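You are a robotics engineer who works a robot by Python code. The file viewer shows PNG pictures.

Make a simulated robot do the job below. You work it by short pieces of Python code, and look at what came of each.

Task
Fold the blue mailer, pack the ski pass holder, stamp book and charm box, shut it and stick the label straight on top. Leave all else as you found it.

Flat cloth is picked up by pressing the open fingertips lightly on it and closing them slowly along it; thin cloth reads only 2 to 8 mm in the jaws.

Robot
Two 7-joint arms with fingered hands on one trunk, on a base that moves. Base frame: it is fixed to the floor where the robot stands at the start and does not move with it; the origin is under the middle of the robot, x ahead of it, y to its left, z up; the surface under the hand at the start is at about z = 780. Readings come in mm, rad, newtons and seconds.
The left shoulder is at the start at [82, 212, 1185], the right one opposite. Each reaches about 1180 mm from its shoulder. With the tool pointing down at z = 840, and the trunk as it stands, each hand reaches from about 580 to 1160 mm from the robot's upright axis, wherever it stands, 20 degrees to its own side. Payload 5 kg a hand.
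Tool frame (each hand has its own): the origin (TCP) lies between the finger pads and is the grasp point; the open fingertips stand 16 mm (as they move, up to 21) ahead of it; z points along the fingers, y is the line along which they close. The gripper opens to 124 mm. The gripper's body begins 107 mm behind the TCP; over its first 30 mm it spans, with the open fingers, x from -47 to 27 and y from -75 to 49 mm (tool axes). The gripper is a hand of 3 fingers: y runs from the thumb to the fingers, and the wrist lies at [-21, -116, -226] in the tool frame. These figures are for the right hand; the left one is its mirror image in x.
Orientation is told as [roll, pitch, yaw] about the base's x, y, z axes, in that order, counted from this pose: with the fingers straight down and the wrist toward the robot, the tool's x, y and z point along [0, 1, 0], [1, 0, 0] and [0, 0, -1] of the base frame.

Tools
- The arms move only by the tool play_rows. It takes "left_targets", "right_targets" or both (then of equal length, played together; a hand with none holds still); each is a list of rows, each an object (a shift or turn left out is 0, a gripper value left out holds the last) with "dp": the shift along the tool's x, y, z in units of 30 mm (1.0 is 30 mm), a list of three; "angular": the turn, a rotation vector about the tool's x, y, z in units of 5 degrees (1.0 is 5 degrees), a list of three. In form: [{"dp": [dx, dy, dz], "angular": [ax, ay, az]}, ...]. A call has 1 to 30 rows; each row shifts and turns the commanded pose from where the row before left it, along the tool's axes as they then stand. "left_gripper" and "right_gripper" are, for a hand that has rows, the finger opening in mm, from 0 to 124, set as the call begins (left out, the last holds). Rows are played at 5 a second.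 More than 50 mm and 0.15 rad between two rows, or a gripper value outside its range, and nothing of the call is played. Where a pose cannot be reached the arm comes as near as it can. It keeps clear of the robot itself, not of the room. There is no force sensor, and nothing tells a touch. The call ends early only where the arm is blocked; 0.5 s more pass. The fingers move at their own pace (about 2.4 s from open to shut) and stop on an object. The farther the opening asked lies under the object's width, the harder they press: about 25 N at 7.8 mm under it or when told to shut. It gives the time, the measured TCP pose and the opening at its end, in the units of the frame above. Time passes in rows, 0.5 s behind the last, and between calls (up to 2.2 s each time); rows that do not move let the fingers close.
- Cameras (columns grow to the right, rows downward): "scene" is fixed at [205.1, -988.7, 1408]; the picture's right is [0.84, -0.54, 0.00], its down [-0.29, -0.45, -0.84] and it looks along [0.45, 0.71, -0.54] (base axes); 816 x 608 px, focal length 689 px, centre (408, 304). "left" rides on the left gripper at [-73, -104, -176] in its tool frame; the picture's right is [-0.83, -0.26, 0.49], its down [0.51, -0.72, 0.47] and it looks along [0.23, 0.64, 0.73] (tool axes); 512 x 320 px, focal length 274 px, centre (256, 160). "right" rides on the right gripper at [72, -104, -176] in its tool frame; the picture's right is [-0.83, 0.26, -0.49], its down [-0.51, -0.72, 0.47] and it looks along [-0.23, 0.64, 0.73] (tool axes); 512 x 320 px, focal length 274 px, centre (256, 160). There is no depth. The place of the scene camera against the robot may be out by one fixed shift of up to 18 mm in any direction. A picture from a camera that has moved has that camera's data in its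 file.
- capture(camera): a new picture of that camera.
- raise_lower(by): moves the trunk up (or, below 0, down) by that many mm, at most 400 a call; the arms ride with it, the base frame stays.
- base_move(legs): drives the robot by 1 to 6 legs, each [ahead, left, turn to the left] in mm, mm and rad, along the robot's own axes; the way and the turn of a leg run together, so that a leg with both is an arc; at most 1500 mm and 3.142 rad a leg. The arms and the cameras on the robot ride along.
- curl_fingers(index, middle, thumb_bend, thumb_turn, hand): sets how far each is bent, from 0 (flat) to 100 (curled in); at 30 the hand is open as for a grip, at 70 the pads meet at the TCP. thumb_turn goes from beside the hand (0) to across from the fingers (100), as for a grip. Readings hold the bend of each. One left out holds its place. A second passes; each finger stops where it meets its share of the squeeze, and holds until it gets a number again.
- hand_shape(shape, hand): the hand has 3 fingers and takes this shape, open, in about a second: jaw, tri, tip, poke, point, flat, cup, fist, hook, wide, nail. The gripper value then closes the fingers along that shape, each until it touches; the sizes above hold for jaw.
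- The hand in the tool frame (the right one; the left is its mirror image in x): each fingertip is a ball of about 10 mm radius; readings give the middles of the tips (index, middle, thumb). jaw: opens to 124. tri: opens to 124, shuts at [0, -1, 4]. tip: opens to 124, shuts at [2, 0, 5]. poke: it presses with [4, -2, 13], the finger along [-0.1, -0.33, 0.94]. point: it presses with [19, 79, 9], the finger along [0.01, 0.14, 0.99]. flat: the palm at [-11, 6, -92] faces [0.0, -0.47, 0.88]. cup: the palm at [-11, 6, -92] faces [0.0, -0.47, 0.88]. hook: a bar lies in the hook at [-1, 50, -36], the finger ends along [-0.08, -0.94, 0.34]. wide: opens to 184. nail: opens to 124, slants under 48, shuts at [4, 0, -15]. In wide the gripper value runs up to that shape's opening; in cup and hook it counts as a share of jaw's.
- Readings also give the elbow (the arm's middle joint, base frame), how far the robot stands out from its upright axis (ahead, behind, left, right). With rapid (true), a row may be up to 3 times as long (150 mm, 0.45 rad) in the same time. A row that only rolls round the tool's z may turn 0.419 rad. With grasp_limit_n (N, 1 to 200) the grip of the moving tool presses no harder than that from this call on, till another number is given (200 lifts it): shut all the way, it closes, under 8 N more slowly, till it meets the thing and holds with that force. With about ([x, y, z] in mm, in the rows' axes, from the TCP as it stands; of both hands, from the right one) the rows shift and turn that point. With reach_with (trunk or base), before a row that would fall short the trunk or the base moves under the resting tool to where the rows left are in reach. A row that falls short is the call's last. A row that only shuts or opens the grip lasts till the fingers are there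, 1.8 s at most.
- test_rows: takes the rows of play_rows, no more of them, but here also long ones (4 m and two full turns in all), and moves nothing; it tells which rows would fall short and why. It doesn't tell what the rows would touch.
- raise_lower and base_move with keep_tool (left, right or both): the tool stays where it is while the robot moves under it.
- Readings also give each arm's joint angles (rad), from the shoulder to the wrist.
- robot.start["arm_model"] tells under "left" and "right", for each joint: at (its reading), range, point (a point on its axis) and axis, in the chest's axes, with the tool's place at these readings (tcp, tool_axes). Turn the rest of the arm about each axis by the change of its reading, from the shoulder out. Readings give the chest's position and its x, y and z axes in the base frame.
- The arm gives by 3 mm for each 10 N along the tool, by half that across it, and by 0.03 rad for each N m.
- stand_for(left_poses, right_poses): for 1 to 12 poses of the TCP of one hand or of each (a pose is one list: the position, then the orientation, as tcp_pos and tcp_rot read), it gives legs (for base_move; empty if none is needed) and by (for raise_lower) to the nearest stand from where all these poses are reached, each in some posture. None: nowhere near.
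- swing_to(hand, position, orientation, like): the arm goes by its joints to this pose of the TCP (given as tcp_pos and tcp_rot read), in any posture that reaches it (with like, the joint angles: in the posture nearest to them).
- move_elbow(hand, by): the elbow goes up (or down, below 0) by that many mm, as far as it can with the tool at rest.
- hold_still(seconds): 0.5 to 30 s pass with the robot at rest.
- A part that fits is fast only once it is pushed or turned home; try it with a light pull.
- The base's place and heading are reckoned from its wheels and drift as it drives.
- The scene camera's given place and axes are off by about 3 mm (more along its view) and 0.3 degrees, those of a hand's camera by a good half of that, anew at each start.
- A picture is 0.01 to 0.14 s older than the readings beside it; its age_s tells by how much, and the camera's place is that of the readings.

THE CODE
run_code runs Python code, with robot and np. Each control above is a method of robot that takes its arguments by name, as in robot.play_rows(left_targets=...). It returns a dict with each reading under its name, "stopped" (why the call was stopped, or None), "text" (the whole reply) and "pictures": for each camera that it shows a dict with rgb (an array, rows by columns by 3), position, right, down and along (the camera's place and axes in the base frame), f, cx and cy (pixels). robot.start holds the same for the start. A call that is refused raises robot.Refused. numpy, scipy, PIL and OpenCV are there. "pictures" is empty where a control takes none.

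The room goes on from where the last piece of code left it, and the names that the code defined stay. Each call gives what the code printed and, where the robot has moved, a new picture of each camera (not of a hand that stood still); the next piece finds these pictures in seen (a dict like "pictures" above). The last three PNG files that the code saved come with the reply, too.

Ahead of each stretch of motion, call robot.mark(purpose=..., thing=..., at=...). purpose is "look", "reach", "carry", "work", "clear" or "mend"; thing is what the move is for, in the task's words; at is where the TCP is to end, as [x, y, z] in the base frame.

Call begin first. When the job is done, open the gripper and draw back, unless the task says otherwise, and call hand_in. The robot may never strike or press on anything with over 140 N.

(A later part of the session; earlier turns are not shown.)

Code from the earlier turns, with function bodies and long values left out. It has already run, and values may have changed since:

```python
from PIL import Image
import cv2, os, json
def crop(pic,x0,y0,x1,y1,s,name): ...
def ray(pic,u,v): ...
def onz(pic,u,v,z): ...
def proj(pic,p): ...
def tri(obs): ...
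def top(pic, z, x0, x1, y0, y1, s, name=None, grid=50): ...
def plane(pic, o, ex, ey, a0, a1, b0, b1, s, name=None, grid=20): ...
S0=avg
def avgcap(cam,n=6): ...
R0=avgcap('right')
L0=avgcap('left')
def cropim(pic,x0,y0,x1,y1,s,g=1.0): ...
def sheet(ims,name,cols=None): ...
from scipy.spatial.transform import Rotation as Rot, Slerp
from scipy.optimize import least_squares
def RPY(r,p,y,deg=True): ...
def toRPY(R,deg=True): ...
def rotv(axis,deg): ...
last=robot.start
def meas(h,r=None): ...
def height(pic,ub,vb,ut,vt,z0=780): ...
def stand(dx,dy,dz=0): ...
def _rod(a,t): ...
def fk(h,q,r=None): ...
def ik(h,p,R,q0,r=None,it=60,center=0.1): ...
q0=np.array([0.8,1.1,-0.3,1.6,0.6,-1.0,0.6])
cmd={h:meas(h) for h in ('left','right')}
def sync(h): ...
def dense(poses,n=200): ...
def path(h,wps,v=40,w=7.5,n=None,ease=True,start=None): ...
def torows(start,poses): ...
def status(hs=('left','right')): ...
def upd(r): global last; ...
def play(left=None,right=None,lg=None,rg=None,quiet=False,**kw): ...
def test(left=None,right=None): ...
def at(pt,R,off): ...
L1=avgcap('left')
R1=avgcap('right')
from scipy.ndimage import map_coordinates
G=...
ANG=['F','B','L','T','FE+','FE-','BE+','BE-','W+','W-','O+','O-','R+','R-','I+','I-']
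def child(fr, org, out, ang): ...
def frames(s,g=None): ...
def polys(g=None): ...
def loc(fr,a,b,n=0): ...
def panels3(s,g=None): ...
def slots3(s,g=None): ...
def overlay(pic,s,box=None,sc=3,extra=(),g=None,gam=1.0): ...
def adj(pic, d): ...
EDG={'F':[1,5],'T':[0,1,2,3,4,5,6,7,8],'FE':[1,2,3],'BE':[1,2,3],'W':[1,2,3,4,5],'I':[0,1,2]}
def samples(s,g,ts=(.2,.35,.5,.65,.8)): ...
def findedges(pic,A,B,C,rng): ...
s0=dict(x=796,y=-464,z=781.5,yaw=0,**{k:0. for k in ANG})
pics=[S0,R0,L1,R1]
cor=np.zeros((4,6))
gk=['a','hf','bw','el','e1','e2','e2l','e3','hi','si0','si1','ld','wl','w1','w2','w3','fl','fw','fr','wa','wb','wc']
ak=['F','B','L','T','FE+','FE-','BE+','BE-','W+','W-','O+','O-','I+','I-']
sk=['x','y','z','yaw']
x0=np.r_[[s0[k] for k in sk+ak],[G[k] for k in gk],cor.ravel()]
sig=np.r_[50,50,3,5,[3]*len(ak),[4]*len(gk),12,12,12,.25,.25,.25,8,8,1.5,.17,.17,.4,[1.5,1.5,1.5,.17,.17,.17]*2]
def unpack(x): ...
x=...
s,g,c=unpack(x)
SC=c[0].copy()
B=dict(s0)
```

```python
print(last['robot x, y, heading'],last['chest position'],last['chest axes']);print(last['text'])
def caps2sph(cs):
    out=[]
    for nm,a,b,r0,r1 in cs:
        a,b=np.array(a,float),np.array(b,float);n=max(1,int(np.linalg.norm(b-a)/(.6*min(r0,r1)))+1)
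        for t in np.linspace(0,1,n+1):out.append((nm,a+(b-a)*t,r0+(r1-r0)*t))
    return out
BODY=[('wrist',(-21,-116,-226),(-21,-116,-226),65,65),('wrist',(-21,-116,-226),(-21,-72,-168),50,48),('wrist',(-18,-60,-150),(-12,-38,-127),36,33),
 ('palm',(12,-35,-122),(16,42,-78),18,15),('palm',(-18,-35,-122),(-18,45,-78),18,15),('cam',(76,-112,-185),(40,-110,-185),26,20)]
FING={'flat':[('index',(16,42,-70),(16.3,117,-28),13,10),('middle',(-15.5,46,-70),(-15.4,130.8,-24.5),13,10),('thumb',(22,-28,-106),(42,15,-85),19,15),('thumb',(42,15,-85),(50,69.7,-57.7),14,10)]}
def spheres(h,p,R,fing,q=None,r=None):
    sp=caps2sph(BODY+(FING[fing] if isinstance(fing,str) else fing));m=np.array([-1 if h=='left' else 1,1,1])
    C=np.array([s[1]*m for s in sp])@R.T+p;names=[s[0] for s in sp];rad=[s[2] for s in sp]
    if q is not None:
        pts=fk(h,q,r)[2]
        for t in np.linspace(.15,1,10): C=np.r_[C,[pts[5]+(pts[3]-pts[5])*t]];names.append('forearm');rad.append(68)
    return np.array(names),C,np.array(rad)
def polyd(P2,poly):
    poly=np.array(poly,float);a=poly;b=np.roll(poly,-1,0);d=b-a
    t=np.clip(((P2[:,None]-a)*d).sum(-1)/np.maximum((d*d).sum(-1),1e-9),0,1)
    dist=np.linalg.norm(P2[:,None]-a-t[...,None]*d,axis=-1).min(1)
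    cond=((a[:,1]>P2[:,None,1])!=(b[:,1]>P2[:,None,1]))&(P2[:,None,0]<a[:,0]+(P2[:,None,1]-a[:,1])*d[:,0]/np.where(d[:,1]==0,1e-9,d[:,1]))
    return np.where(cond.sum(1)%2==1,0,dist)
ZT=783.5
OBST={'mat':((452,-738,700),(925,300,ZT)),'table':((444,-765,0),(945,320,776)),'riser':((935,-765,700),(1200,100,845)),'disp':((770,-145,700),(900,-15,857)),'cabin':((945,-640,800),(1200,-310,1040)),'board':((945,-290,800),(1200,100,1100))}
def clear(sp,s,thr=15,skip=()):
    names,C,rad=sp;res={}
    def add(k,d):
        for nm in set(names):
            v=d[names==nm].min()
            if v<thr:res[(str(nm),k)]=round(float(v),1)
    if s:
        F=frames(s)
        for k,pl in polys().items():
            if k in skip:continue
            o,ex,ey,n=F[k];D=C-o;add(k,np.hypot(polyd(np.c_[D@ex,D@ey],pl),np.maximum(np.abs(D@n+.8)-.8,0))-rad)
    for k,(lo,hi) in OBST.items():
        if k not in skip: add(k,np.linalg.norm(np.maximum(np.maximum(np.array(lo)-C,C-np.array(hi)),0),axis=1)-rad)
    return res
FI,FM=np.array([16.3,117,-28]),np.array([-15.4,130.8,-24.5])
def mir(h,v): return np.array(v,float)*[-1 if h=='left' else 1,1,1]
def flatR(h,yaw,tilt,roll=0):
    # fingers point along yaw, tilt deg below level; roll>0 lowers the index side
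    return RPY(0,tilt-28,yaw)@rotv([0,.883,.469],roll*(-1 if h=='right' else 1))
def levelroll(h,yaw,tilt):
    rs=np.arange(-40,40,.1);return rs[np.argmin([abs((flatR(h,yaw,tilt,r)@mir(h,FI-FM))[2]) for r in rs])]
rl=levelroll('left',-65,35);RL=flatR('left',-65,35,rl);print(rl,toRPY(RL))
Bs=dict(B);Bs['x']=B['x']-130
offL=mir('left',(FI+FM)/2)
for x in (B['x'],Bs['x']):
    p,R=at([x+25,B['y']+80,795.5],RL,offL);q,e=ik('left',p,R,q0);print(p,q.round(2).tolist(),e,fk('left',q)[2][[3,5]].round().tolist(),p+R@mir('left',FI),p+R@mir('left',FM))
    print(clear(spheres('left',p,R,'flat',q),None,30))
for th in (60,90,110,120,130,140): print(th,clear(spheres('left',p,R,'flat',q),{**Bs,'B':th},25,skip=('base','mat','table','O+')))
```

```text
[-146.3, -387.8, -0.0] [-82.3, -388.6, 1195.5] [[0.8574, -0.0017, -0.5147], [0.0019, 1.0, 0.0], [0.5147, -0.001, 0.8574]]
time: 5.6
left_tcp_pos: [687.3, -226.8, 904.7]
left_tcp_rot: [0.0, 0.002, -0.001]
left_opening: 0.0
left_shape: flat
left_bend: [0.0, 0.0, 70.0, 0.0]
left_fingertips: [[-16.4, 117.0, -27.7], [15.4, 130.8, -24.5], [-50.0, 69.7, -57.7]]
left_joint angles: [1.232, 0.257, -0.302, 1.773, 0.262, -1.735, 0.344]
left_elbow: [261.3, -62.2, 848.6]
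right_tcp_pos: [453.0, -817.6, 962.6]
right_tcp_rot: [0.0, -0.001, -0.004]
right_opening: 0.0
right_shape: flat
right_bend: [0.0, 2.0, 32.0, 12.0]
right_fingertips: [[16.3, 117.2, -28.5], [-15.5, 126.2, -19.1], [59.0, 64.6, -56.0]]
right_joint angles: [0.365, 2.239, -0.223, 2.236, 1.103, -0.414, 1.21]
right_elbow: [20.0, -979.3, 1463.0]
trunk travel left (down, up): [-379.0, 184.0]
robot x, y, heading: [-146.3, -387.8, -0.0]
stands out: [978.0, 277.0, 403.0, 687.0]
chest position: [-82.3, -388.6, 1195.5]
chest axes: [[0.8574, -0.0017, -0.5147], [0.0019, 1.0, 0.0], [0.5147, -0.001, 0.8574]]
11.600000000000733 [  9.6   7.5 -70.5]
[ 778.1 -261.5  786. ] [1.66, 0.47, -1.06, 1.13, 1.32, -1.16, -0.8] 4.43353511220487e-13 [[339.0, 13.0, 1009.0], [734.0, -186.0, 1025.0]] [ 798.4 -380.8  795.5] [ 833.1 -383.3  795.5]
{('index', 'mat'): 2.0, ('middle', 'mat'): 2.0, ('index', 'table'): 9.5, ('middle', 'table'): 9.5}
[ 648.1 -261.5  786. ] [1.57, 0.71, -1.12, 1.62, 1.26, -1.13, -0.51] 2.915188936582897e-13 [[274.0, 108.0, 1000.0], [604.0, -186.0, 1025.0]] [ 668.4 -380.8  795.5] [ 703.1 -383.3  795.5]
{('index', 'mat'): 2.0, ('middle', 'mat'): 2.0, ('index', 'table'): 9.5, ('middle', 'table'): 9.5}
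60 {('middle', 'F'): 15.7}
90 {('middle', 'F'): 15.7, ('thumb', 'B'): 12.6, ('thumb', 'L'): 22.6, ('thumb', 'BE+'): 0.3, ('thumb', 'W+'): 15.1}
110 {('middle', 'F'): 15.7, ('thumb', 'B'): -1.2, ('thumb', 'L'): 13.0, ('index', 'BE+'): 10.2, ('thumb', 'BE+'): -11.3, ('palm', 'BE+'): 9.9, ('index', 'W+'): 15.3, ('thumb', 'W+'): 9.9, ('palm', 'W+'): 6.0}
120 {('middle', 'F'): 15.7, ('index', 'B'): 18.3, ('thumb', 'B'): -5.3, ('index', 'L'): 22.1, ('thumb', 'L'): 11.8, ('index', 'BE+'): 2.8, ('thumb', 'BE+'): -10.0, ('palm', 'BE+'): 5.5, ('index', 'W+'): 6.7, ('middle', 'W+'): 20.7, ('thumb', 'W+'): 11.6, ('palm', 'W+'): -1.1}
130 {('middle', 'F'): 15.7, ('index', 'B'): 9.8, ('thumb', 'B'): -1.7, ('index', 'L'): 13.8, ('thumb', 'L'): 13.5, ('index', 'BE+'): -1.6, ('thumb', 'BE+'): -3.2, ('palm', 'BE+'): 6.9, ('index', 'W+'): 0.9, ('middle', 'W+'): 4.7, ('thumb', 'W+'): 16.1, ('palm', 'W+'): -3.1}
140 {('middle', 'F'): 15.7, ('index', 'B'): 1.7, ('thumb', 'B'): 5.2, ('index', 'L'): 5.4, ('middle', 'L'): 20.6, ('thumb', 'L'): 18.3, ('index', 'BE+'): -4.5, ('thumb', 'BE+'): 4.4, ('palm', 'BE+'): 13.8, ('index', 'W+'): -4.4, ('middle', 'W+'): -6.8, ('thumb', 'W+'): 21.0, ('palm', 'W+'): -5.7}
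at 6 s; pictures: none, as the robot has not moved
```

```python
for yaw,tilt,X,Y in ((-82,30,42,88),(-85,28,42,90),(-90,28,42,90)):
    rl=levelroll('left',yaw,tilt);RL=flatR('left',yaw,tilt,rl);print('---',yaw,tilt,rl)
    for x in (B['x'],Bs['x']):
        p,R=at([x+X,B['y']+Y,795.5],RL,offL);q,e=ik('left',p,R,q0);print(p,q.round(2).tolist(),round(e,1),fk('left',q)[2][[3,5]].round().tolist(),p+R@mir('left',FI),p+R@mir('left',FM),p+R@mir('left',[50,69.7,-57.7]))
    for th in (90,110,120,130,140): print(th,clear(spheres('left',p,R,'flat',q),{**Bs,'B':th},15,skip=('base','mat','table','O+','F')))
xc=Bs['x']-G['a'];print('crease',xc)
def lidpt(r,th,off=11.5,y=B['y']-10):
    c,s_=np.cos(np.radians(th)),np.sin(np.radians(th))
    return np.array([xc-r*c-off*s_,y,785.5+r*s_-off*c])
qr=np.array([0.3,0.7,-0.4,2.1,0.2,-.4,0.2])
for r_,th,tilt in ((175,-2,-8),(175,15,-3),(150,35,5),(105,55,12),(62,75,20),(52,90,24),(52,110,28),(52,130,32)):
    R=flatR('right',20,tilt,0);p,R=at(lidpt(r_,th),R,FM);qr,e=ik('right',p,R,qr)
    print(r_,th,lidpt(r_,th),qr.round(2).tolist(),round(e,1),fk('right',qr)[2][[3,5]].round().tolist(),clear(spheres('right',p,R,'flat',qr),{**Bs,'B':max(th,0)},10))
```

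```text
--- -82 30 8.400000000000688
[ 827.7 -249.3  774.4] [1.72, 0.28, -0.92, 0.64, 1.49, -1.3, -1.4] 0.0 [[376.0, -71.0, 1029.0], [813.0, -143.0, 1005.0]] [ 816.4 -368.3  795.5] [ 849.1 -379.8  795.5] [ 776.  -324.8  822.5]
[ 697.7 -249.3  774.4] [1.56, 0.61, -1.03, 1.33, 1.53, -1.2, -1.03] 0.0 [[295.0, 71.0, 987.0], [683.0, -143.0, 1005.0]] [ 686.4 -368.3  795.5] [ 719.1 -379.8  795.5] [ 646.  -324.8  822.5]
90 {('middle', 'FE+'): 13.2}
110 {('middle', 'FE+'): 13.2}
120 {('middle', 'FE+'): 13.2, ('thumb', 'BE+'): 11.4}
130 {('middle', 'FE+'): 13.2, ('thumb', 'BE+'): 2.1}
140 {('middle', 'FE+'): 13.2, ('thumb', 'BE+'): -6.1, ('index', 'W+'): 10.7, ('thumb', 'W+'): 12.6, ('palm', 'W+'): 7.8}
--- -85 28 7.200000000000671
[ 832.6 -248.   769.9] [1.75, 0.22, -0.85, 0.48, 1.49, -1.34, -1.53] 0.0 [[386.0, -98.0, 1042.0], [826.0, -133.0, 997.0]] [ 816.6 -365.6  795.5] [ 848.9 -378.5  795.5] [ 778.5 -319.5  821.4]
[ 702.6 -248.   769.9] [1.55, 0.59, -1.0, 1.27, 1.58, -1.23, -1.12] 0.0 [[298.0, 62.0, 982.0], [696.0, -133.0, 997.0]] [ 686.6 -365.6  795.5] [ 718.9 -378.5  795.5] [ 648.5 -319.5  821.4]
90 {('middle', 'FE+'): 12.0}
110 {('middle', 'FE+'): 12.0}
120 {('middle', 'FE+'): 12.0}
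130 {('middle', 'FE+'): 12.0, ('thumb', 'BE+'): 6.4}
140 {('middle', 'FE+'): 12.0, ('thumb', 'BE+'): -2.8, ('palm', 'W+'): 12.3}
--- -90 28 7.200000000000671
[ 843.4 -248.5  769.9] [1.79, 0.17, -0.79, 0.35, 1.44, -1.39, -1.67] 9.0 [[395.0, -123.0, 1058.0], [834.0, -135.0, 998.0]] [ 817.2 -364.2  795.5] [ 848.3 -379.9  795.5] [ 783.3 -314.9  821.4]
[ 713.4 -248.5  769.9] [1.59, 0.55, -1.01, 1.18, 1.62, -1.28, -1.24] 0.0 [[312.0, 47.0, 989.0], [717.0, -133.0, 997.0]] [ 687.2 -364.2  795.5] [ 718.3 -379.9  795.5] [ 653.3 -314.9  821.4]
90 {('middle', 'FE+'): 12.2}
110 {('middle', 'FE+'): 12.2}
120 {('middle', 'FE+'): 12.2}
130 {('middle', 'FE+'): 12.2, ('thumb', 'BE+'): 11.8}
140 {('middle', 'FE+'): 12.2, ('thumb', 'BE+'): 2.5, ('palm', 'W+'): 13.0}
crease 595.0490697268947
175 -2 [ 420.6 -472.1  767.9] [-0.02, 0.42, -0.29, 2.3, -0.16, -0.38, 0.36] 0.0 [[-271.0, -786.0, 793.0], [124.0, -586.0, 786.0]] {('middle', 'L'): 6.0, ('middle', 'T'): 8.2}
175 15 [ 423.  -472.1  819.7] [0.05, 0.54, -0.34, 2.46, -0.15, -0.67, 0.46] 0.0 [[-230.0, -836.0, 801.0], [129.0, -585.0, 865.0]] {('middle', 'L'): -0.1, ('middle', 'T'): 4.9}
150 35 [ 465.6 -472.1  862.1] [0.33, 0.64, -0.4, 2.48, 0.06, -1.06, 0.5] 43.6 [[-114.0, -876.0, 795.0], [195.0, -587.0, 927.0]] {('middle', 'L'): -0.1}
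105 55 [ 525.4 -472.1  864.9] [0.71, 0.79, -0.59, 2.47, 0.24, -1.23, 0.68] 0.0 [[21.0, -926.0, 844.0], [253.0, -578.0, 990.0]] {('middle', 'L'): -0.1}
62 75 [ 567.9 -472.1  842.4] [1.11, 0.92, -0.93, 2.35, 0.43, -1.25, 0.87] 0.0 [[122.0, -963.0, 933.0], [314.0, -571.0, 1007.0]] {('middle', 'B'): -0.1, ('middle', 'L'): 0.2}
52 90 [ 583.5 -472.1  837.5] [1.35, 0.95, -1.14, 2.31, 0.55, -1.24, 0.95] 0.0 [[164.0, -971.0, 986.0], [341.0, -567.0, 1021.0]] {('middle', 'B'): -0.1, ('middle', 'L'): 5.9}
52 110 [ 602.  -472.1  838.3] [1.51, 0.94, -1.25, 2.25, 0.68, -1.25, 0.95] 0.0 [[195.0, -967.0, 1019.0], [372.0, -562.0, 1039.0]] {('middle', 'B'): -0.1, ('middle', 'L'): 5.9}
52 130 [ 619.7 -472.1  832.7] [1.6, 0.91, -1.3, 2.18, 0.79, -1.26, 0.92] 0.0 [[217.0, -959.0, 1038.0], [404.0, -557.0, 1050.0]] {('middle', 'B'): -0.1, ('middle', 'L'): 5.9}
at 6 s; pictures: none, as the robot has not moved
```

```python
RL=flatR('left',-85,28,7.2)
pL=at([B['x']+42,B['y']+90,785.5+10+14],RL,offL)
RR=flatR('right',40,-3,0);pR=at([335,-560,758],RR,FM)
qr,e=ik('right',*pR,np.array([0,0.6,-0.3,2.2,-0.1,-.3,0.3]));print(pR[0],toRPY(RR),qr.round(2).tolist(),e,fk('right',qr)[2][[3,5]])
qa=np.array(last['right_joint angles'])
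for t in np.linspace(0,1,11):
    q=qa+(qr-qa)*t;p,R,pts,_=fk('right',q);print(round(t,1),p,p+R@FM,pts[3],clear(spheres('right',p,R,'flat',q),None,60))
midL=at([815,-300,880],flatR('left',-50,28,4),offL)
PL=path('left',[midL,pL]);test(left=PL)
q=np.array(last['left_joint angles'])
for p,R in PL:
    q,e=ik('left',p,R,q,center=0);print(p,p+R@mir('left',FM),fk('left',q)[2][3],q.round(2).tolist(),clear(spheres('left',p,R,'flat',q),None,40))
```

```text
[ 248.9 -612.2  669.6] [  0. -31.  40.] [-0.28, 1.04, -0.1, 2.29, 0.14, -0.01, 0.45] 1.585800802368895e-13 [[ -220.4 -1011.1   991.7]
 [   97.6  -767.    803.3]]
0.0 [ 452.3 -819.2  964.1] [ 583.1 -835.   988.7] [  18.9 -980.9 1464.8] {}
0.1 [ 441.4 -797.5  915. ] [ 573.2 -797.2  939.4] [   25.5 -1012.7  1412.9] {}
0.2 [ 426.9 -774.6  870.1] [ 557.3 -760.   897. ] [   24.8 -1038.6  1358.3] {}
0.3 [ 409.2 -751.   829.7] [ 536.6 -724.3  861.7] [   16.6 -1058.3  1302.3] {}
0.4 [ 389.3 -727.4  794.1] [ 512.2 -691.2  833. ] [    0.8 -1071.5  1246.5] {('index', 'mat'): 45.7, ('middle', 'mat'): 39.5, ('index', 'table'): 53.2, ('middle', 'table'): 47.0}
0.5 [ 367.6 -704.3  763.1] [ 485.3 -661.1  810.3] [  -22.2 -1078.1  1192.4] {('index', 'mat'): 22.4, ('middle', 'mat'): 16.8, ('index', 'table'): 29.9, ('middle', 'table'): 24.3}
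0.6 [ 344.7 -682.2  736.7] [ 456.5 -634.4  792.9] [  -52.  -1077.9  1141.4] {('index', 'mat'): 18.6, ('middle', 'mat'): -0.6, ('index', 'table'): 17.2, ('middle', 'table'): 6.9}
0.7 [ 321.1 -661.6  714.5] [ 426.6 -611.2  779.9] [  -87.8 -1070.9  1094.8] {('index', 'mat'): 45.8, ('middle', 'mat'): 15.4, ('index', 'table'): 38.3, ('middle', 'table'): 7.8}
0.8 [ 297.1 -642.9  696.2] [ 396.2 -591.3  770.2] [ -128.6 -1057.4  1053.7] {('middle', 'mat'): 45.8, ('middle', 'table'): 37.8}
0.9 [ 273.  -626.3  681.4] [ 365.5 -574.4  763.2] [ -173.2 -1037.3  1019.1] {}
1.0 [ 248.9 -612.2  669.6] [ 335. -560.  758.] [ -220.4 -1011.1   991.7] {}
left 13 every row is in reach
left fingertips at the last pose, as now bent (base frame): [[818.0, -365.0, 808.0], [849.0, -378.0, 809.0], [779.0, -318.0, 835.0]]
[ 686.6 -222.9  903.6] [ 818.1 -217.1  928.2] [257.  -57.8 849.8] [1.23, 0.27, -0.29, 1.77, 0.31, -1.71, 0.28] {}
[ 690.5 -214.4  898.7] [ 821.6 -225.6  923.8] [254.6 -44.1 852.7] [1.23, 0.3, -0.28, 1.74, 0.41, -1.67, 0.16] {}
[ 696.6 -208.4  892.5] [ 825.1 -236.6  918. ] [254.5 -33.4 857. ] [1.24, 0.33, -0.27, 1.71, 0.5, -1.62, 0.04] {}
[ 704.4 -204.6  885.3] [ 828.1 -249.2  911. ] [256.7 -25.7 862.8] [1.25, 0.34, -0.27, 1.66, 0.59, -1.58, -0.09] {}
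[ 713.5 -202.5  877.1] [ 830.4 -262.7  902.9] [261.4 -20.7 869.9] [1.27, 0.35, -0.28, 1.6, 0.68, -1.55, -0.22] {}
[ 723.8 -201.5  868.2] [ 831.8 -276.4  893.9] [268.3 -18.5 878.3] [1.29, 0.36, -0.29, 1.52, 0.76, -1.53, -0.37] {}
[ 734.7 -201.2  858.7] [ 832.1 -289.6  884.2] [277.2 -18.8 888.1] [1.32, 0.36, -0.31, 1.44, 0.84, -1.51, -0.51] {}
[ 746.4 -201.9  848.6] [ 831.6 -302.1  874.1] [287.7 -21.8 899.1] [1.35, 0.36, -0.32, 1.35, 0.91, -1.51, -0.67] {}
[ 761.4 -206.8  836.6] [ 832.8 -317.2  862.4] [301.7 -30.3 912.4] [1.4, 0.34, -0.34, 1.24, 0.97, -1.5, -0.83] {}
[ 779.6 -215.7  822.8] [ 836.  -334.4  848.8] [319.7 -45.  930.3] [1.45, 0.31, -0.37, 1.1, 1.02, -1.5, -1.0] {}
[ 800.1 -227.5  807.7] [ 840.6 -352.5  833.6] [341.6 -66.4 955.2] [1.53, 0.26, -0.4, 0.93, 1.06, -1.49, -1.19] {}
[ 822.2 -241.4  791.4] [ 846.2 -370.7  817.2] [368.1 -97.5 994.2] [1.63, 0.2, -0.43, 0.68, 1.08, -1.48, -1.41] {('index', 'mat'): 23.8, ('middle', 'mat'): 23.7, ('index', 'table'): 31.3, ('middle', 'table'): 31.2}
[ 832.6 -248.   783.9] [ 848.9 -378.5  809.5] [ 383.  -118.1 1023.2] [1.7, 0.16, -0.44, 0.51, 1.09, -1.46, -1.53] {('index', 'mat'): 16.0, ('middle', 'mat'): 16.0, ('index', 'table'): 23.5, ('middle', 'table'): 23.5}
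at 6 s; pictures: scene
```

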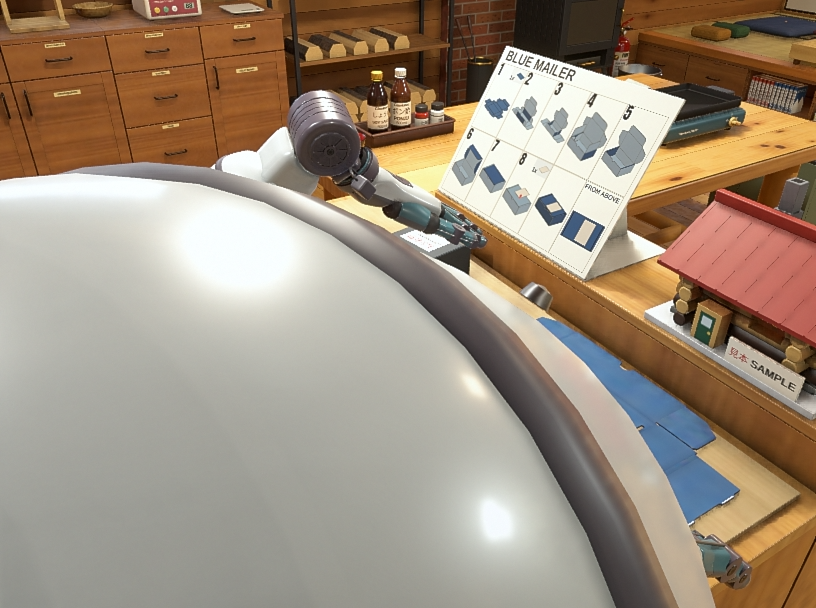

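```python
def swing(h,pose,like):
    r=upd(robot.swing_to(hand=h,position=[float(v) for v in pose[0]],orientation=[float(v) for v in toRPY(pose[1],False)],like=[float(v) for v in like]))
    cmd[h]=(np.array(pose[0]),pose[1]);status([h]);return r
pR=at([335,-575,820],RR,FM)
qr,e=ik('right',*pR,np.array([0,0.7,-0.3,2.2,-0.1,-.3,0.3]),center=0);print(qr.round(2).tolist(),e,fk('right',qr)[2][3])
worst=min(min(clear(spheres('right',*fk('right',qa+(qr-qa)*t)[:2],'flat'),None,500).values()) for t in np.linspace(0,1,21));print(worst)
if worst>30 and e<1:
    robot.mark(purpose='reach',thing='blue mailer lid',at=pR[0].tolist())
    swing('right',pR,qr)
    robot.mark(purpose='reach',thing='blue mailer base',at=pL[0].tolist())
    play(left=PL);print(last['chest position'],last['robot x, y, heading'])
```

```text
[-0.46, 1.11, 0.14, 2.4, 0.17, -0.04, 0.52] 2.368728643515079e-13 [ -222.3 -1031.1  1043.7]
32.0
right tcp [ 248.4 -627.2  732. ] rpy [  0.2 -30.9  40.2] | off cmd [-0.5 -0.   0.4] [0.1 0.1 0.3] | open 0.0 flat [0.0, 0.0, 32.0, 0.0]
   tips [[15.9, 116.0, -27.2], [-15.4, 130.6, -24.3], [52.1, 68.9, -58.4]] -> [[303.5, -559.9, 815.0], [334.4, -574.7, 819.9], [237.0, -568.8, 817.6]] q [-0.473, 1.117, 0.148, 2.396, 0.213, -0.03, 0.485] elbow [-219.7, -1030.9, 1046.4]
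left tcp [ 829.7 -247.3  784.8] rpy [  6.4   0.1 -88.6] | off cmd [-2.9  0.7  0.9] [-0.1 -0.  -0.2] | open 0.0 flat [1.0, 0.0, 70.0, 0.0]
   tips [[-15.8, 115.4, -24.9], [15.4, 130.8, -24.5], [-51.0, 68.7, -57.3]] -> [[814.1, -363.1, 807.7], [845.5, -377.8, 810.7], [774.4, -317.4, 836.0]] q [1.689, 0.155, -0.428, 0.522, 1.087, -1.468, -1.531] elbow [380.7, -117.7, 1021.5]
[-82.4, -385.7, 1195.8] [-146.4, -387.8, -0.0]
at 13 s; pictures: scene, right, left
```

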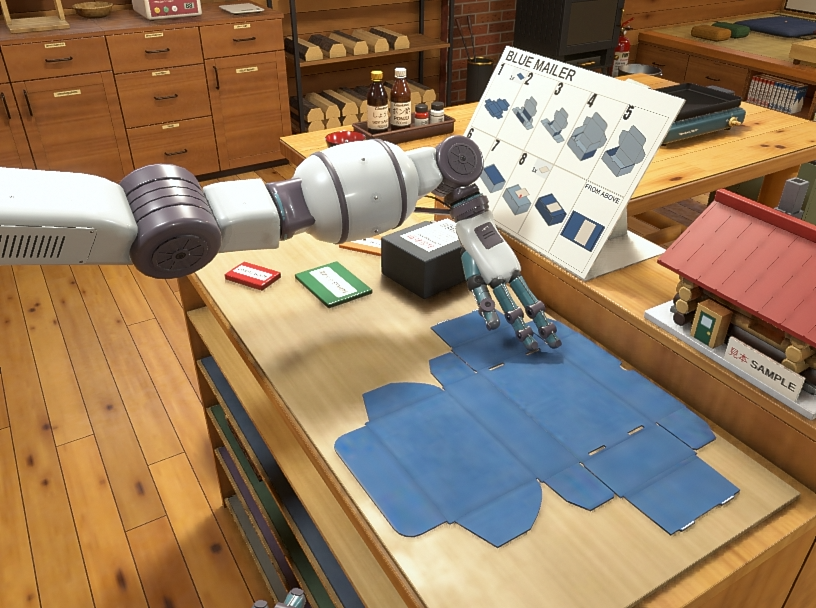

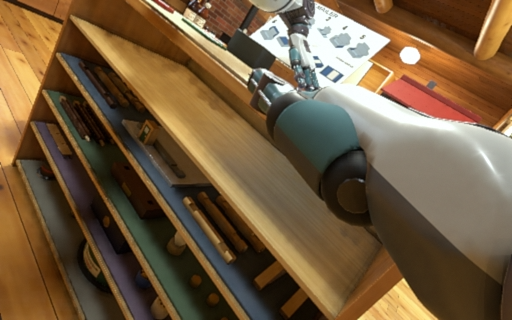

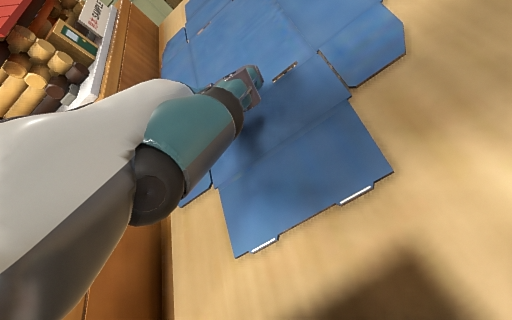

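```python
L2=avgcap('left');S2=avgcap('scene')
CH=dict(last);CH['chest position']=[-82.5,-388.0,1195.0];CH['chest axes']=[[0.8574,-0.001,-0.5147],[0.001,1,0],[0.5147,-0.0006,0.8574]]
print('fk',fk('left',last['left_joint angles'],CH)[0],cmd['left'][0],L2['position'],cmd['left'][0]+cmd['left'][1]@[-73,-104,-176])
def tips(h,use='cmd'):
    p,R=cmd[h] if use=='cmd' else meas(h);return p+np.array(last[h+'_fingertips'])@R.T
ex=[(t,10) for t in tips('left')]
overlay(adj(S2,SC),B,(420,240,620,400),6,ex).save('a.png');overlay(L2,B,(140,0,420,280),4.5,ex).save('b.png')
crop(S2,370,130,560,310,6,'c.png')
```

```text
fk [ 829.7 -249.2  782.7] [ 832.6 -248.   783.9] [ 736.8 -147.1  952.7] [ 737.6 -147.2  951. ]
at 13 s; pictures: a.png, b.png, c.png
```

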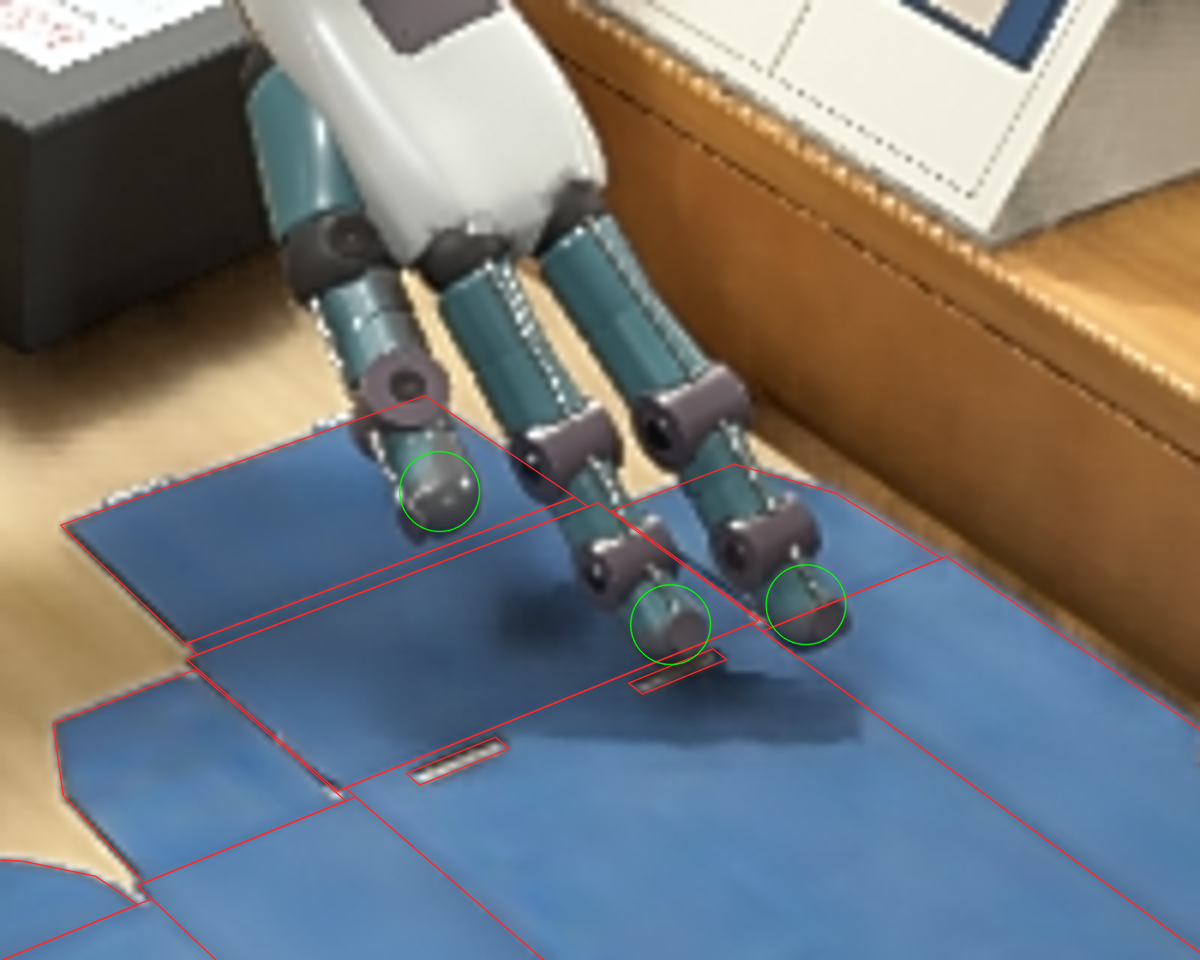

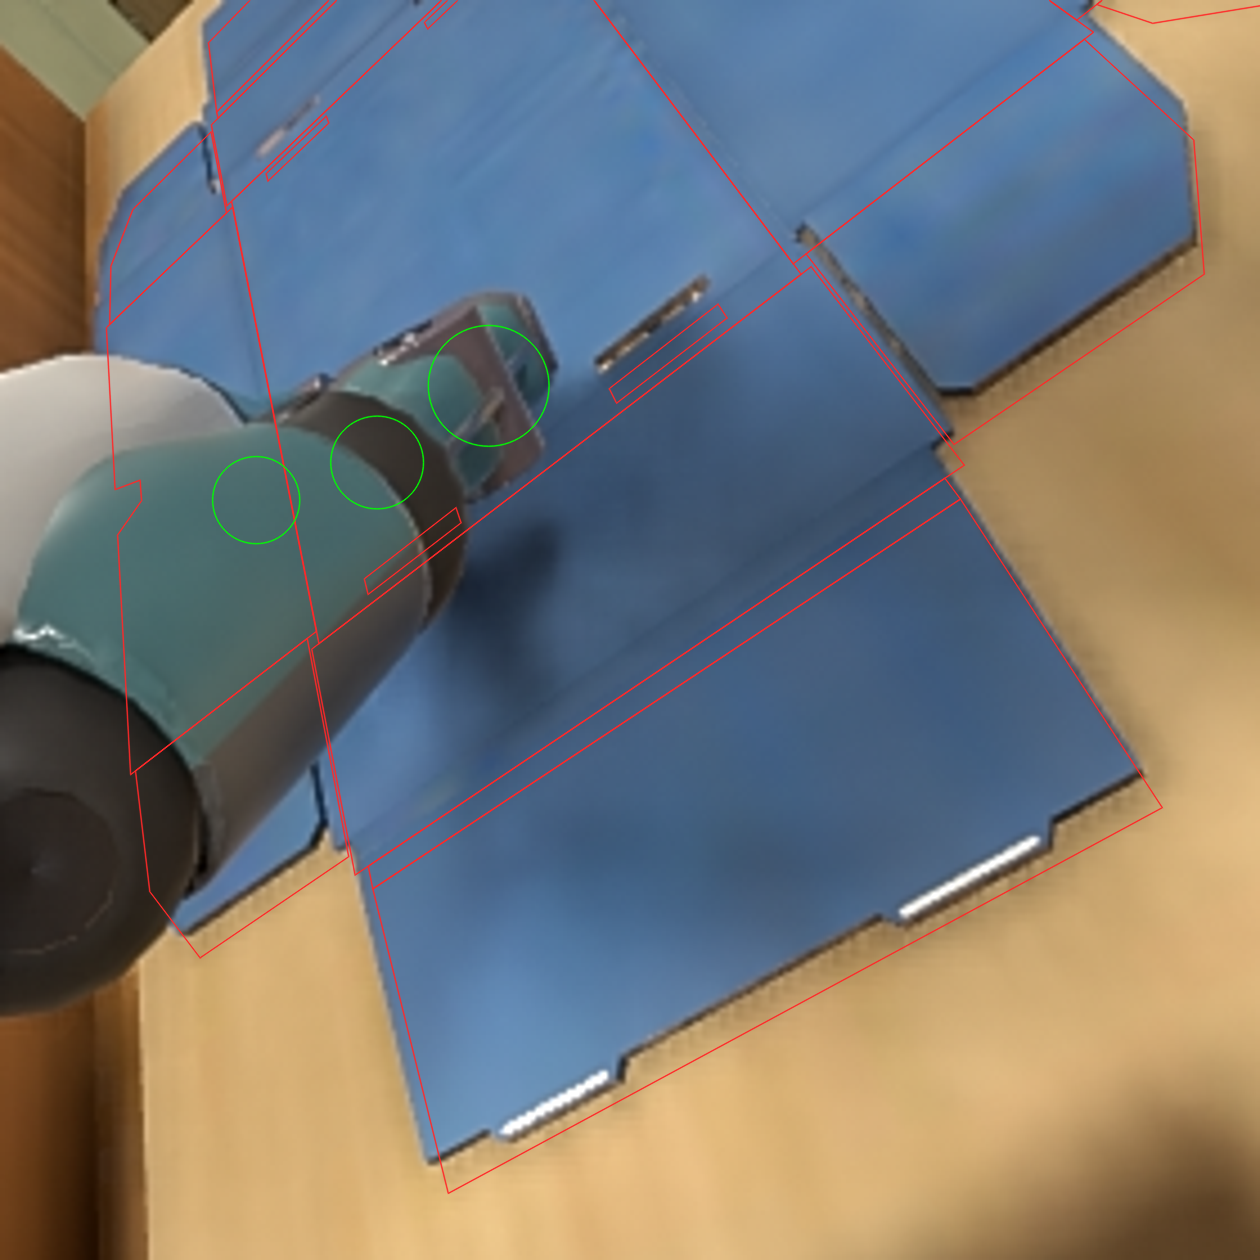

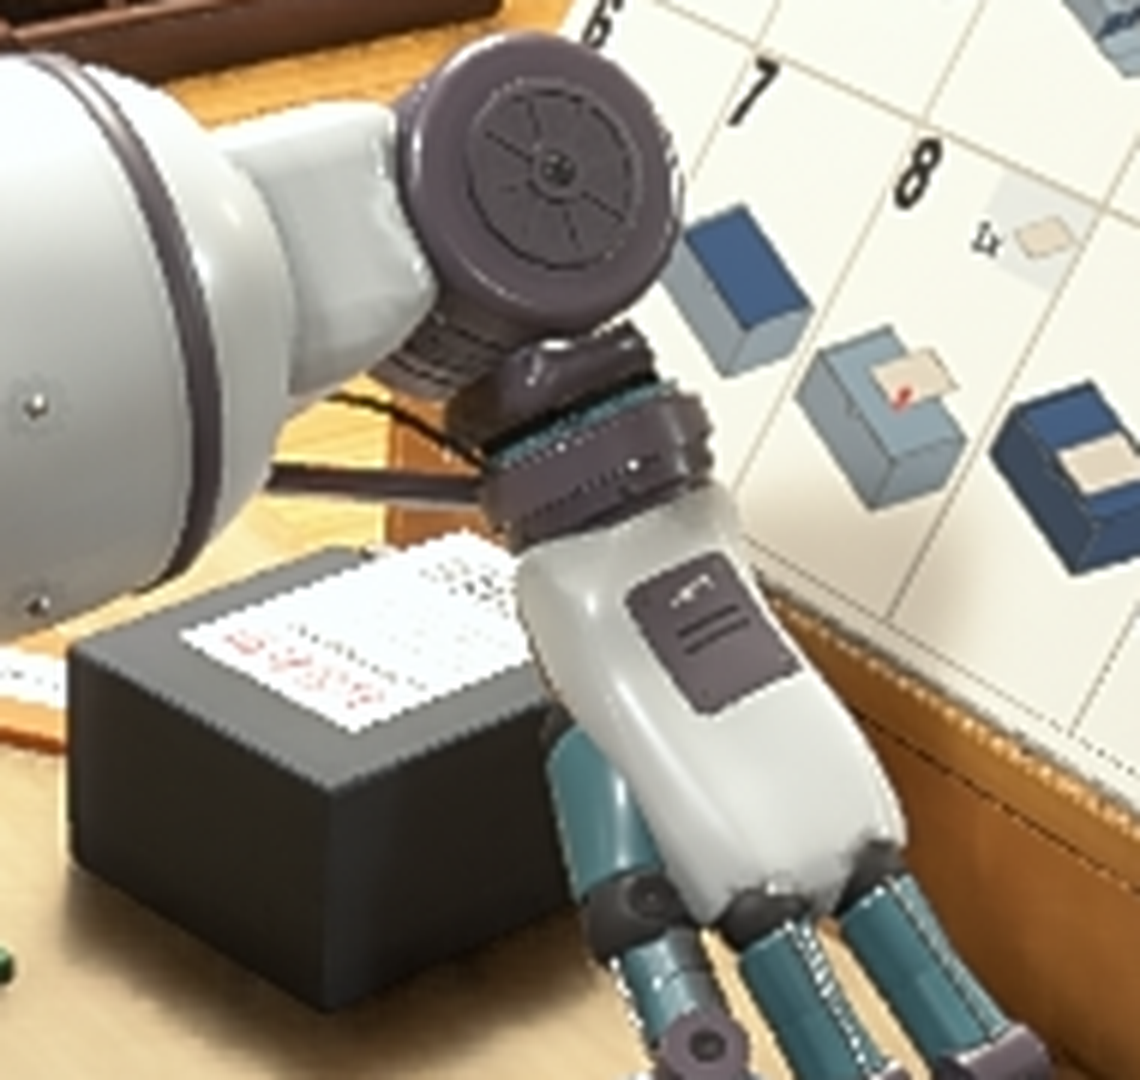

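```python
def camR(p): return np.c_[p['right'],p['down'],p['along']]
np.set_printoptions(precision=4)
CT={}
for h,pic in (('left',L0),('right',R0)):
    p,R=meas(h,robot.start);CT[h]=(R.T@(pic['position']-p),R.T@camR(pic));print(h,CT[h])
for nm,pic in (('seen',seen['left']),('L2',L2),('cap',robot.capture(camera='left')['pictures']['left'])):
    for lab,(p,R) in (('meas',meas('left')),('cmd',cmd['left'])):
        print(nm,lab,R.T@(pic['position']-p),np.degrees(Rot.from_matrix(R.T@camR(pic)@CT['left'][1].T).as_rotvec()))
r=robot.capture(camera='left');print(r['text'])
np.set_printoptions(precision=1)
```

```text
left (array([ -73.2955, -104.9237, -175.0905]), array([[-0.8295,  0.5086,  0.2304],
       [-0.2632, -0.7201,  0.6419],
       [ 0.4924,  0.4718,  0.7313]]))
right (array([  70.9   , -103.8225, -177.5039]), array([[-0.83  , -0.508 , -0.2305],
       [ 0.2624, -0.7202,  0.6423],
       [-0.4923,  0.4726,  0.7309]]))
seen meas [ -71.2436 -102.6404 -176.7772] [ 0.0277 -0.1753 -0.007 ]
seen cmd [ -73.6445 -104.1732 -177.7384] [-0.1242 -0.17    0.1864]
L2 meas [ -71.2436 -102.6404 -176.7772] [ 0.0277 -0.1753 -0.007 ]
L2 cmd [ -73.6445 -104.1732 -177.7384] [-0.1242 -0.17    0.1864]
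cap meas [ -71.2436 -102.6404 -176.7772] [ 0.0277 -0.1753 -0.007 ]
cap cmd [ -73.6445 -104.1732 -177.7384] [-0.1242 -0.17    0.1864]
taken
at 13 s; pictures: none, as the robot has not moved
```

```python
pics=[S0,R0,L1,R1,L2];cor=np.zeros((5,6));cor[0]=SC;cor[1,:3]=[0,7,0]
G0=dict(G);s0=dict(B);s0.update(x=786,y=-464,z=793)
cor[0,:3]+=[-3,-2,8]
ak=[];gk=['a','hf','bw','el','e1','e2','e2l','e3','hi','si0','si1','ld','wl','w1','w2','w3','fl','fw','fr','wa','wb','wc']
x0=np.r_[[s0[k] for k in sk+ak],[G[k] for k in gk],cor.ravel()];x=x0.copy()
sig=np.r_[50,50,30,5,[6]*len(gk),15,15,15,.25,.25,.25,8,8,2,.2,.2,.4,[2,2,2,.2,.2,.2]*3]
def unpack(x):
    s=dict(s0);s.update(zip(sk+ak,x));g=dict(G);g.update(zip(gk,x[len(sk+ak):]));return s,g,x[-30:].reshape(5,6)
for rng in (10,8,6,4,3):
    s,g,c=unpack(x);ABC=samples(s,g);E=[findedges(adj(p,c[i]),*ABC,rng) for i,p in enumerate(pics)]
    def f(x):
        s,g,c=unpack(x);A=samples(s,g)[0];r=[]
        for i,p in enumerate(pics):
            uv=proj(adj(p,c[i]),A);r+=[(uv[j]-q)@n/.6 for j,q,n in E[i]]
        return np.r_[r,(x-x0)/sig]
    sol=least_squares(f,x,loss='soft_l1');x=sol.x;print(rng,[len(e) for e in E],np.std(sol.fun[:-len(x)])*.6)
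s,g,c=unpack(x);print({k:round(float(s[k]),1) for k in sk},np.sqrt(np.diag(np.linalg.inv(sol.jac.T@sol.jac)))[:4]);print({k:round(float(v),1) for k,v in g.items()});print(c.round(2).tolist())
overlay(adj(S2,c[0]),s,(420,240,620,400),6,ex,g=g).save('a.png');overlay(adj(L2,c[4]),s,(140,0,420,280),4.5,ex,g=g).save('b.png')
```

```text
10 [186, 77, 65, 59, 46] 0.40451945260815636
8 [188, 79, 66, 63, 51] 0.32642228151467817
6 [189, 80, 67, 69, 54] 0.24516506630077878
4 [190, 83, 67, 72, 55] 0.18959503733089833
3 [190, 85, 67, 72, 54] 0.15052803026964715
{'x': 789.5, 'y': -462.9, 'z': 788.8, 'yaw': -0.3} [1.7 1.5 1.9 0.1]
{'a': 65.6, 'b': 109.0, 'hf': 64.7, 'hb': 64.5, 'bw': 104.3, 'el': 63.4, 'e0': 3.0, 'e1': 62.6, 'e2': 60.2, 'e2l': 37.9, 'e3': 46.5, 'ho': 64.5, 'so': 68.0, 'br': 5.5, 'hi': 60.8, 'si0': 64.2, 'si1': 61.4, 'ld': 129.4, 'lw': 99.0, 'wl': 52.3, 'w0': 4.0, 'w1': 57.6, 'w2': 103.8, 'w3': 122.7, 'fl': 56.4, 'fw': 92.9, 'fr': 20.5, 'sy': 103.0, 'sw': 2.7, 's0': 21.5, 's1': 49.5, 'wa': 2.8, 'wb': 14.8, 'wc': 34.4}
[[4.59, 15.13, 3.07, -0.1, -0.13, 0.04], [0.87, 6.3, 1.29, -0.02, 0.12, -0.07], [0.98, -1.21, -0.83, -0.07, 0.02, -0.09], [-0.45, 0.52, 1.97, -0.02, 0.0, 0.04], [-0.6, 0.49, -2.67, 0.08, -0.01, 0.16]]
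at 13 s; pictures: a.png, b.png
```

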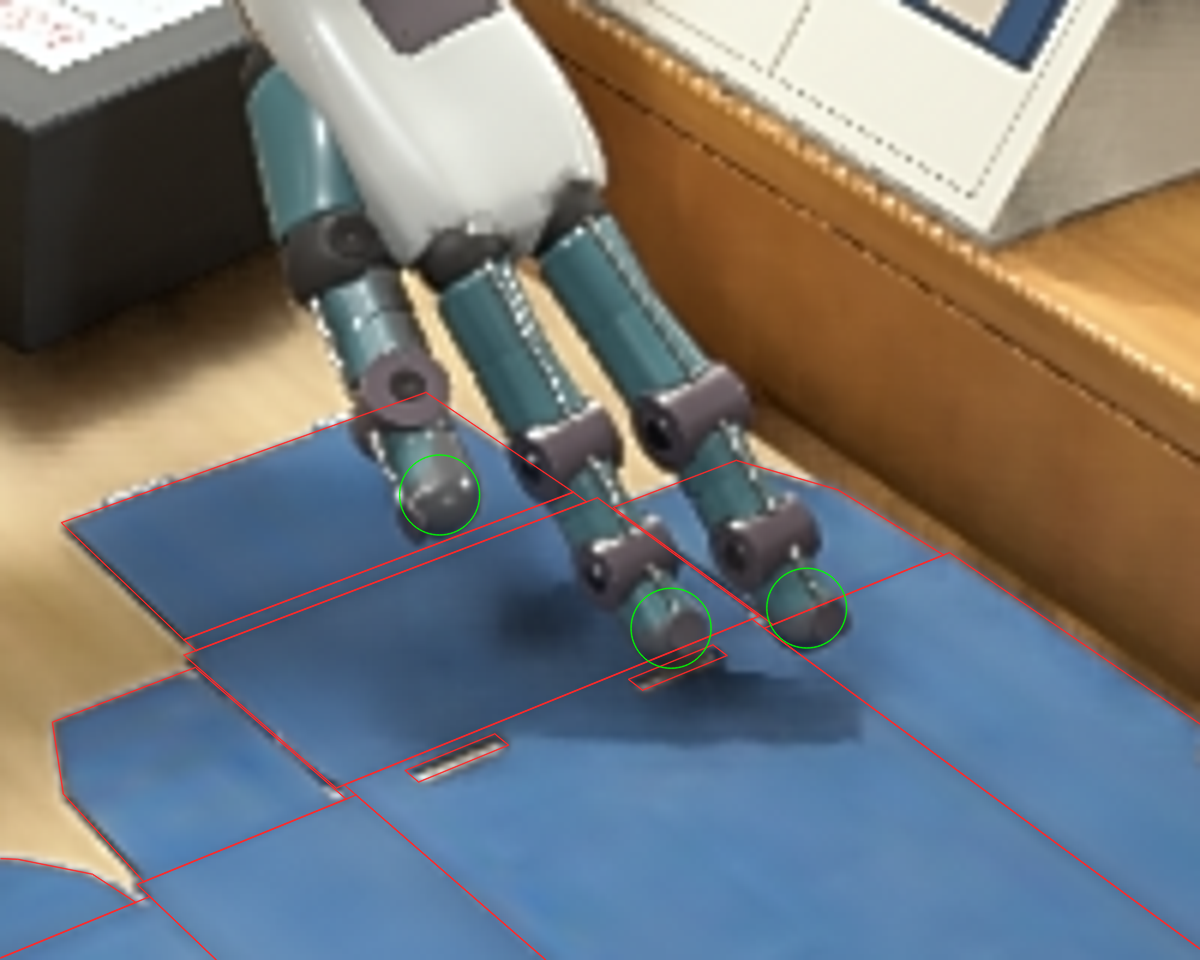

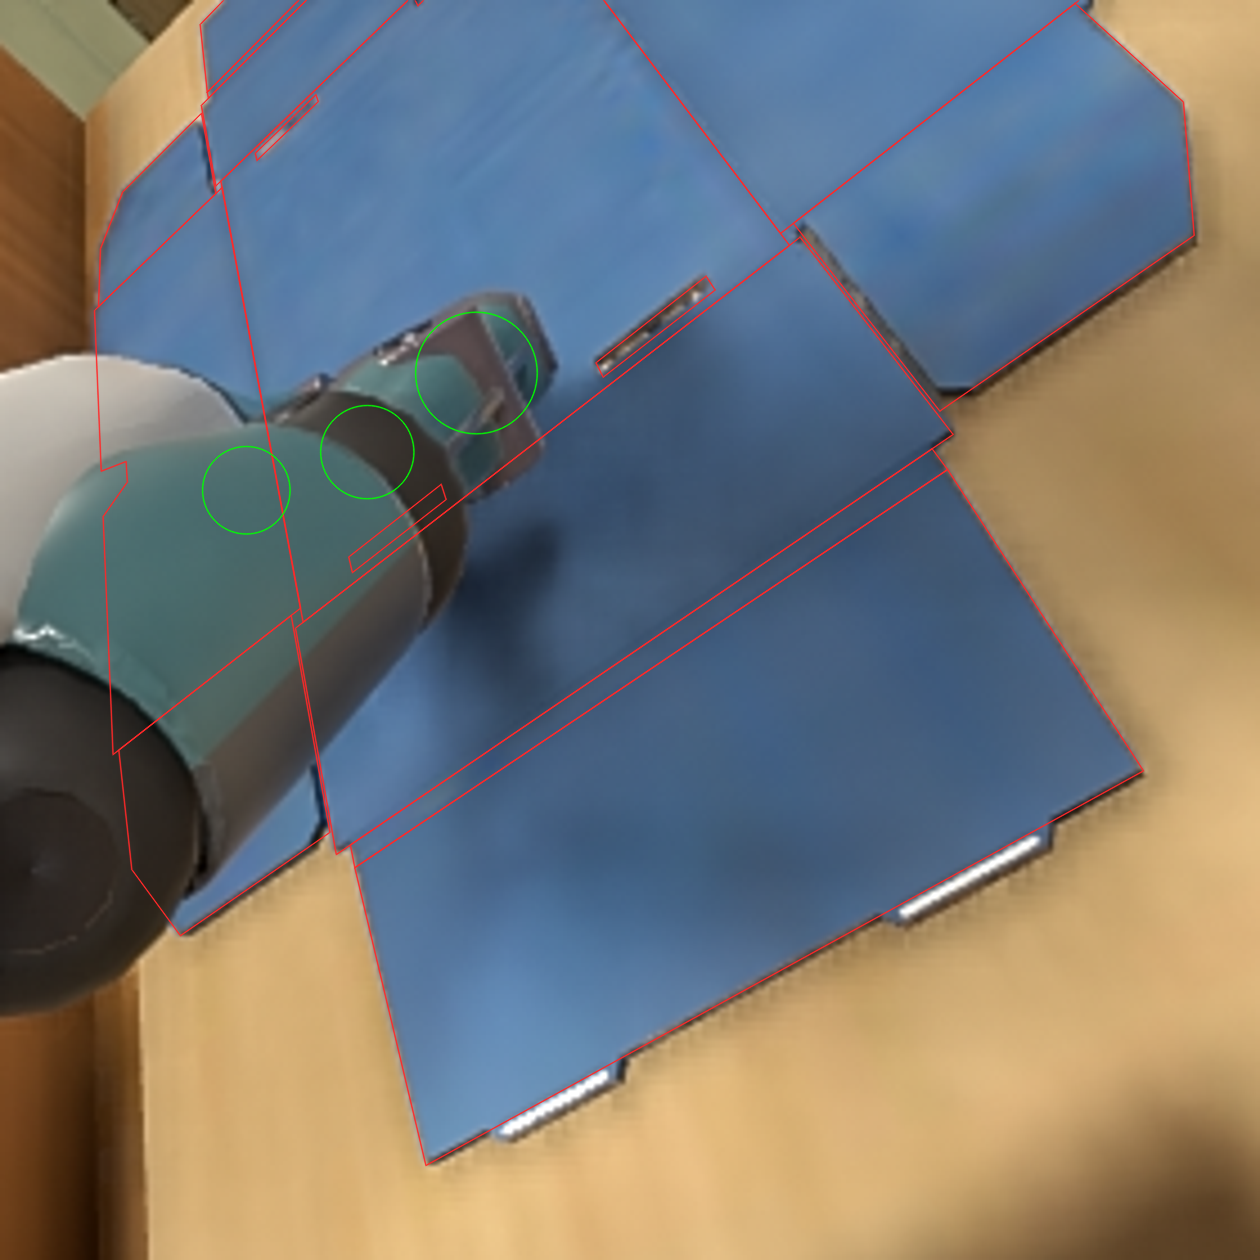

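```python
G.update(g);SC=c[0].copy();B.update({k:s[k] for k in sk});B['z']=789.3;ZT=787.8
OBST.update(mat=((450,-738,700),(920,300,ZT)),table=((441,-762,0),(945,320,780)),riser=((932,-765,700),(1200,100,845)))
def shift(pose,d): return (np.array(pose[0])+d,pose[1])
p1=at([B['x']+42,B['y']+89,B['z']+10-6],RL,offL)
robot.mark(purpose='reach',thing='blue mailer base',at=p1[0].tolist())
play(left=path('left',[p1],v=7))
print('fk',fk('left',last['left_joint angles'],CH)[0],tips('left','meas'))
```

```text
left tcp [ 832.7 -248.8  771.3] rpy [  6.3  -1.  -88.7] | off cmd [1.4 1.  3.6] [-1.2  0.  -0.3] | open 0.0 flat [0.0, 0.0, 70.0, 0.0]
   tips [[-15.9, 116.8, -27.8], [15.0, 132.1, -24.9], [-51.0, 68.7, -57.3]] -> [[816.5, -365.5, 799.2], [847.9, -380.1, 799.9], [777.3, -317.9, 823.8]] q [1.698, 0.143, -0.417, 0.459, 1.094, -1.44, -1.576] elbow [383.0, -119.8, 1025.5]
fk [ 832.  -249.4  768.2] [[ 816.5 -365.5  799.2]
 [ 847.9 -380.1  799.9]
 [ 777.3 -317.9  823.8]]
at 14 s; pictures: scene, left
```

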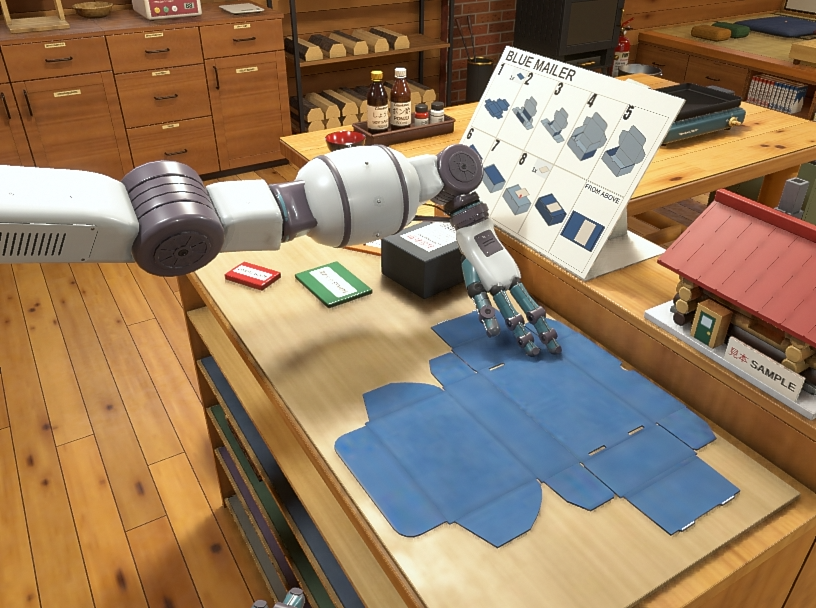

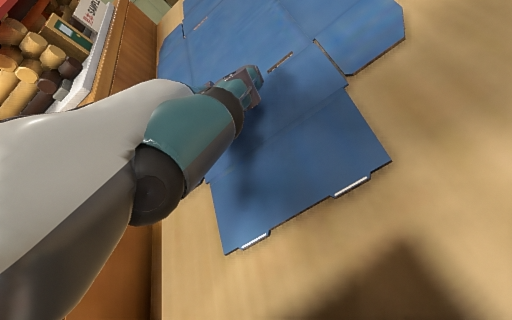

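```python
p2=shift(p1,[-130,0,-1])
robot.mark(purpose='carry',thing='blue mailer',at=p2[0].tolist())
PL=path('left',[p2],v=20);PR=path('right',[at([335,-580,762],RR,FM)],n=len(PL))
play(left=PL,right=PR)
```

```text
left tcp [ 702.6 -251.8  768.2] rpy [  6.7  -1.  -87.9] | off cmd [ 1.3 -2.   1.5] [-1.2 -0.4  0.4] | open 0.0 flat [0.0, 0.0, 70.0, 0.0]
   tips [[-17.2, 119.8, -31.1], [15.0, 132.1, -24.9], [-51.0, 68.7, -57.3]] -> [[686.2, -371.7, 799.2], [719.3, -382.9, 797.1], [647.7, -321.6, 820.4]] q [1.3, 0.318, -0.372, 1.269, 1.11, -1.58, -1.211] elbow [277.0, -37.3, 878.9]
right tcp [ 249.5 -631.7  674.5] rpy [  0.1 -31.1  40. ] | off cmd [0.6 0.5 0.9] [0.1 0.  0.1] | open 0.0 flat [0.0, 0.0, 70.0, 0.0]
   tips [[15.4, 116.1, -27.3], [-15.4, 130.6, -24.3], [50.8, 68.8, -58.0]] -> [[305.0, -565.0, 757.8], [335.5, -579.6, 762.7], [239.1, -574.3, 759.8]] q [-0.34, 1.077, -0.031, 2.274, 0.178, 0.035, 0.447] elbow [-220.5, -1017.7, 1014.0]
at 16 s; pictures: scene, right, left
```

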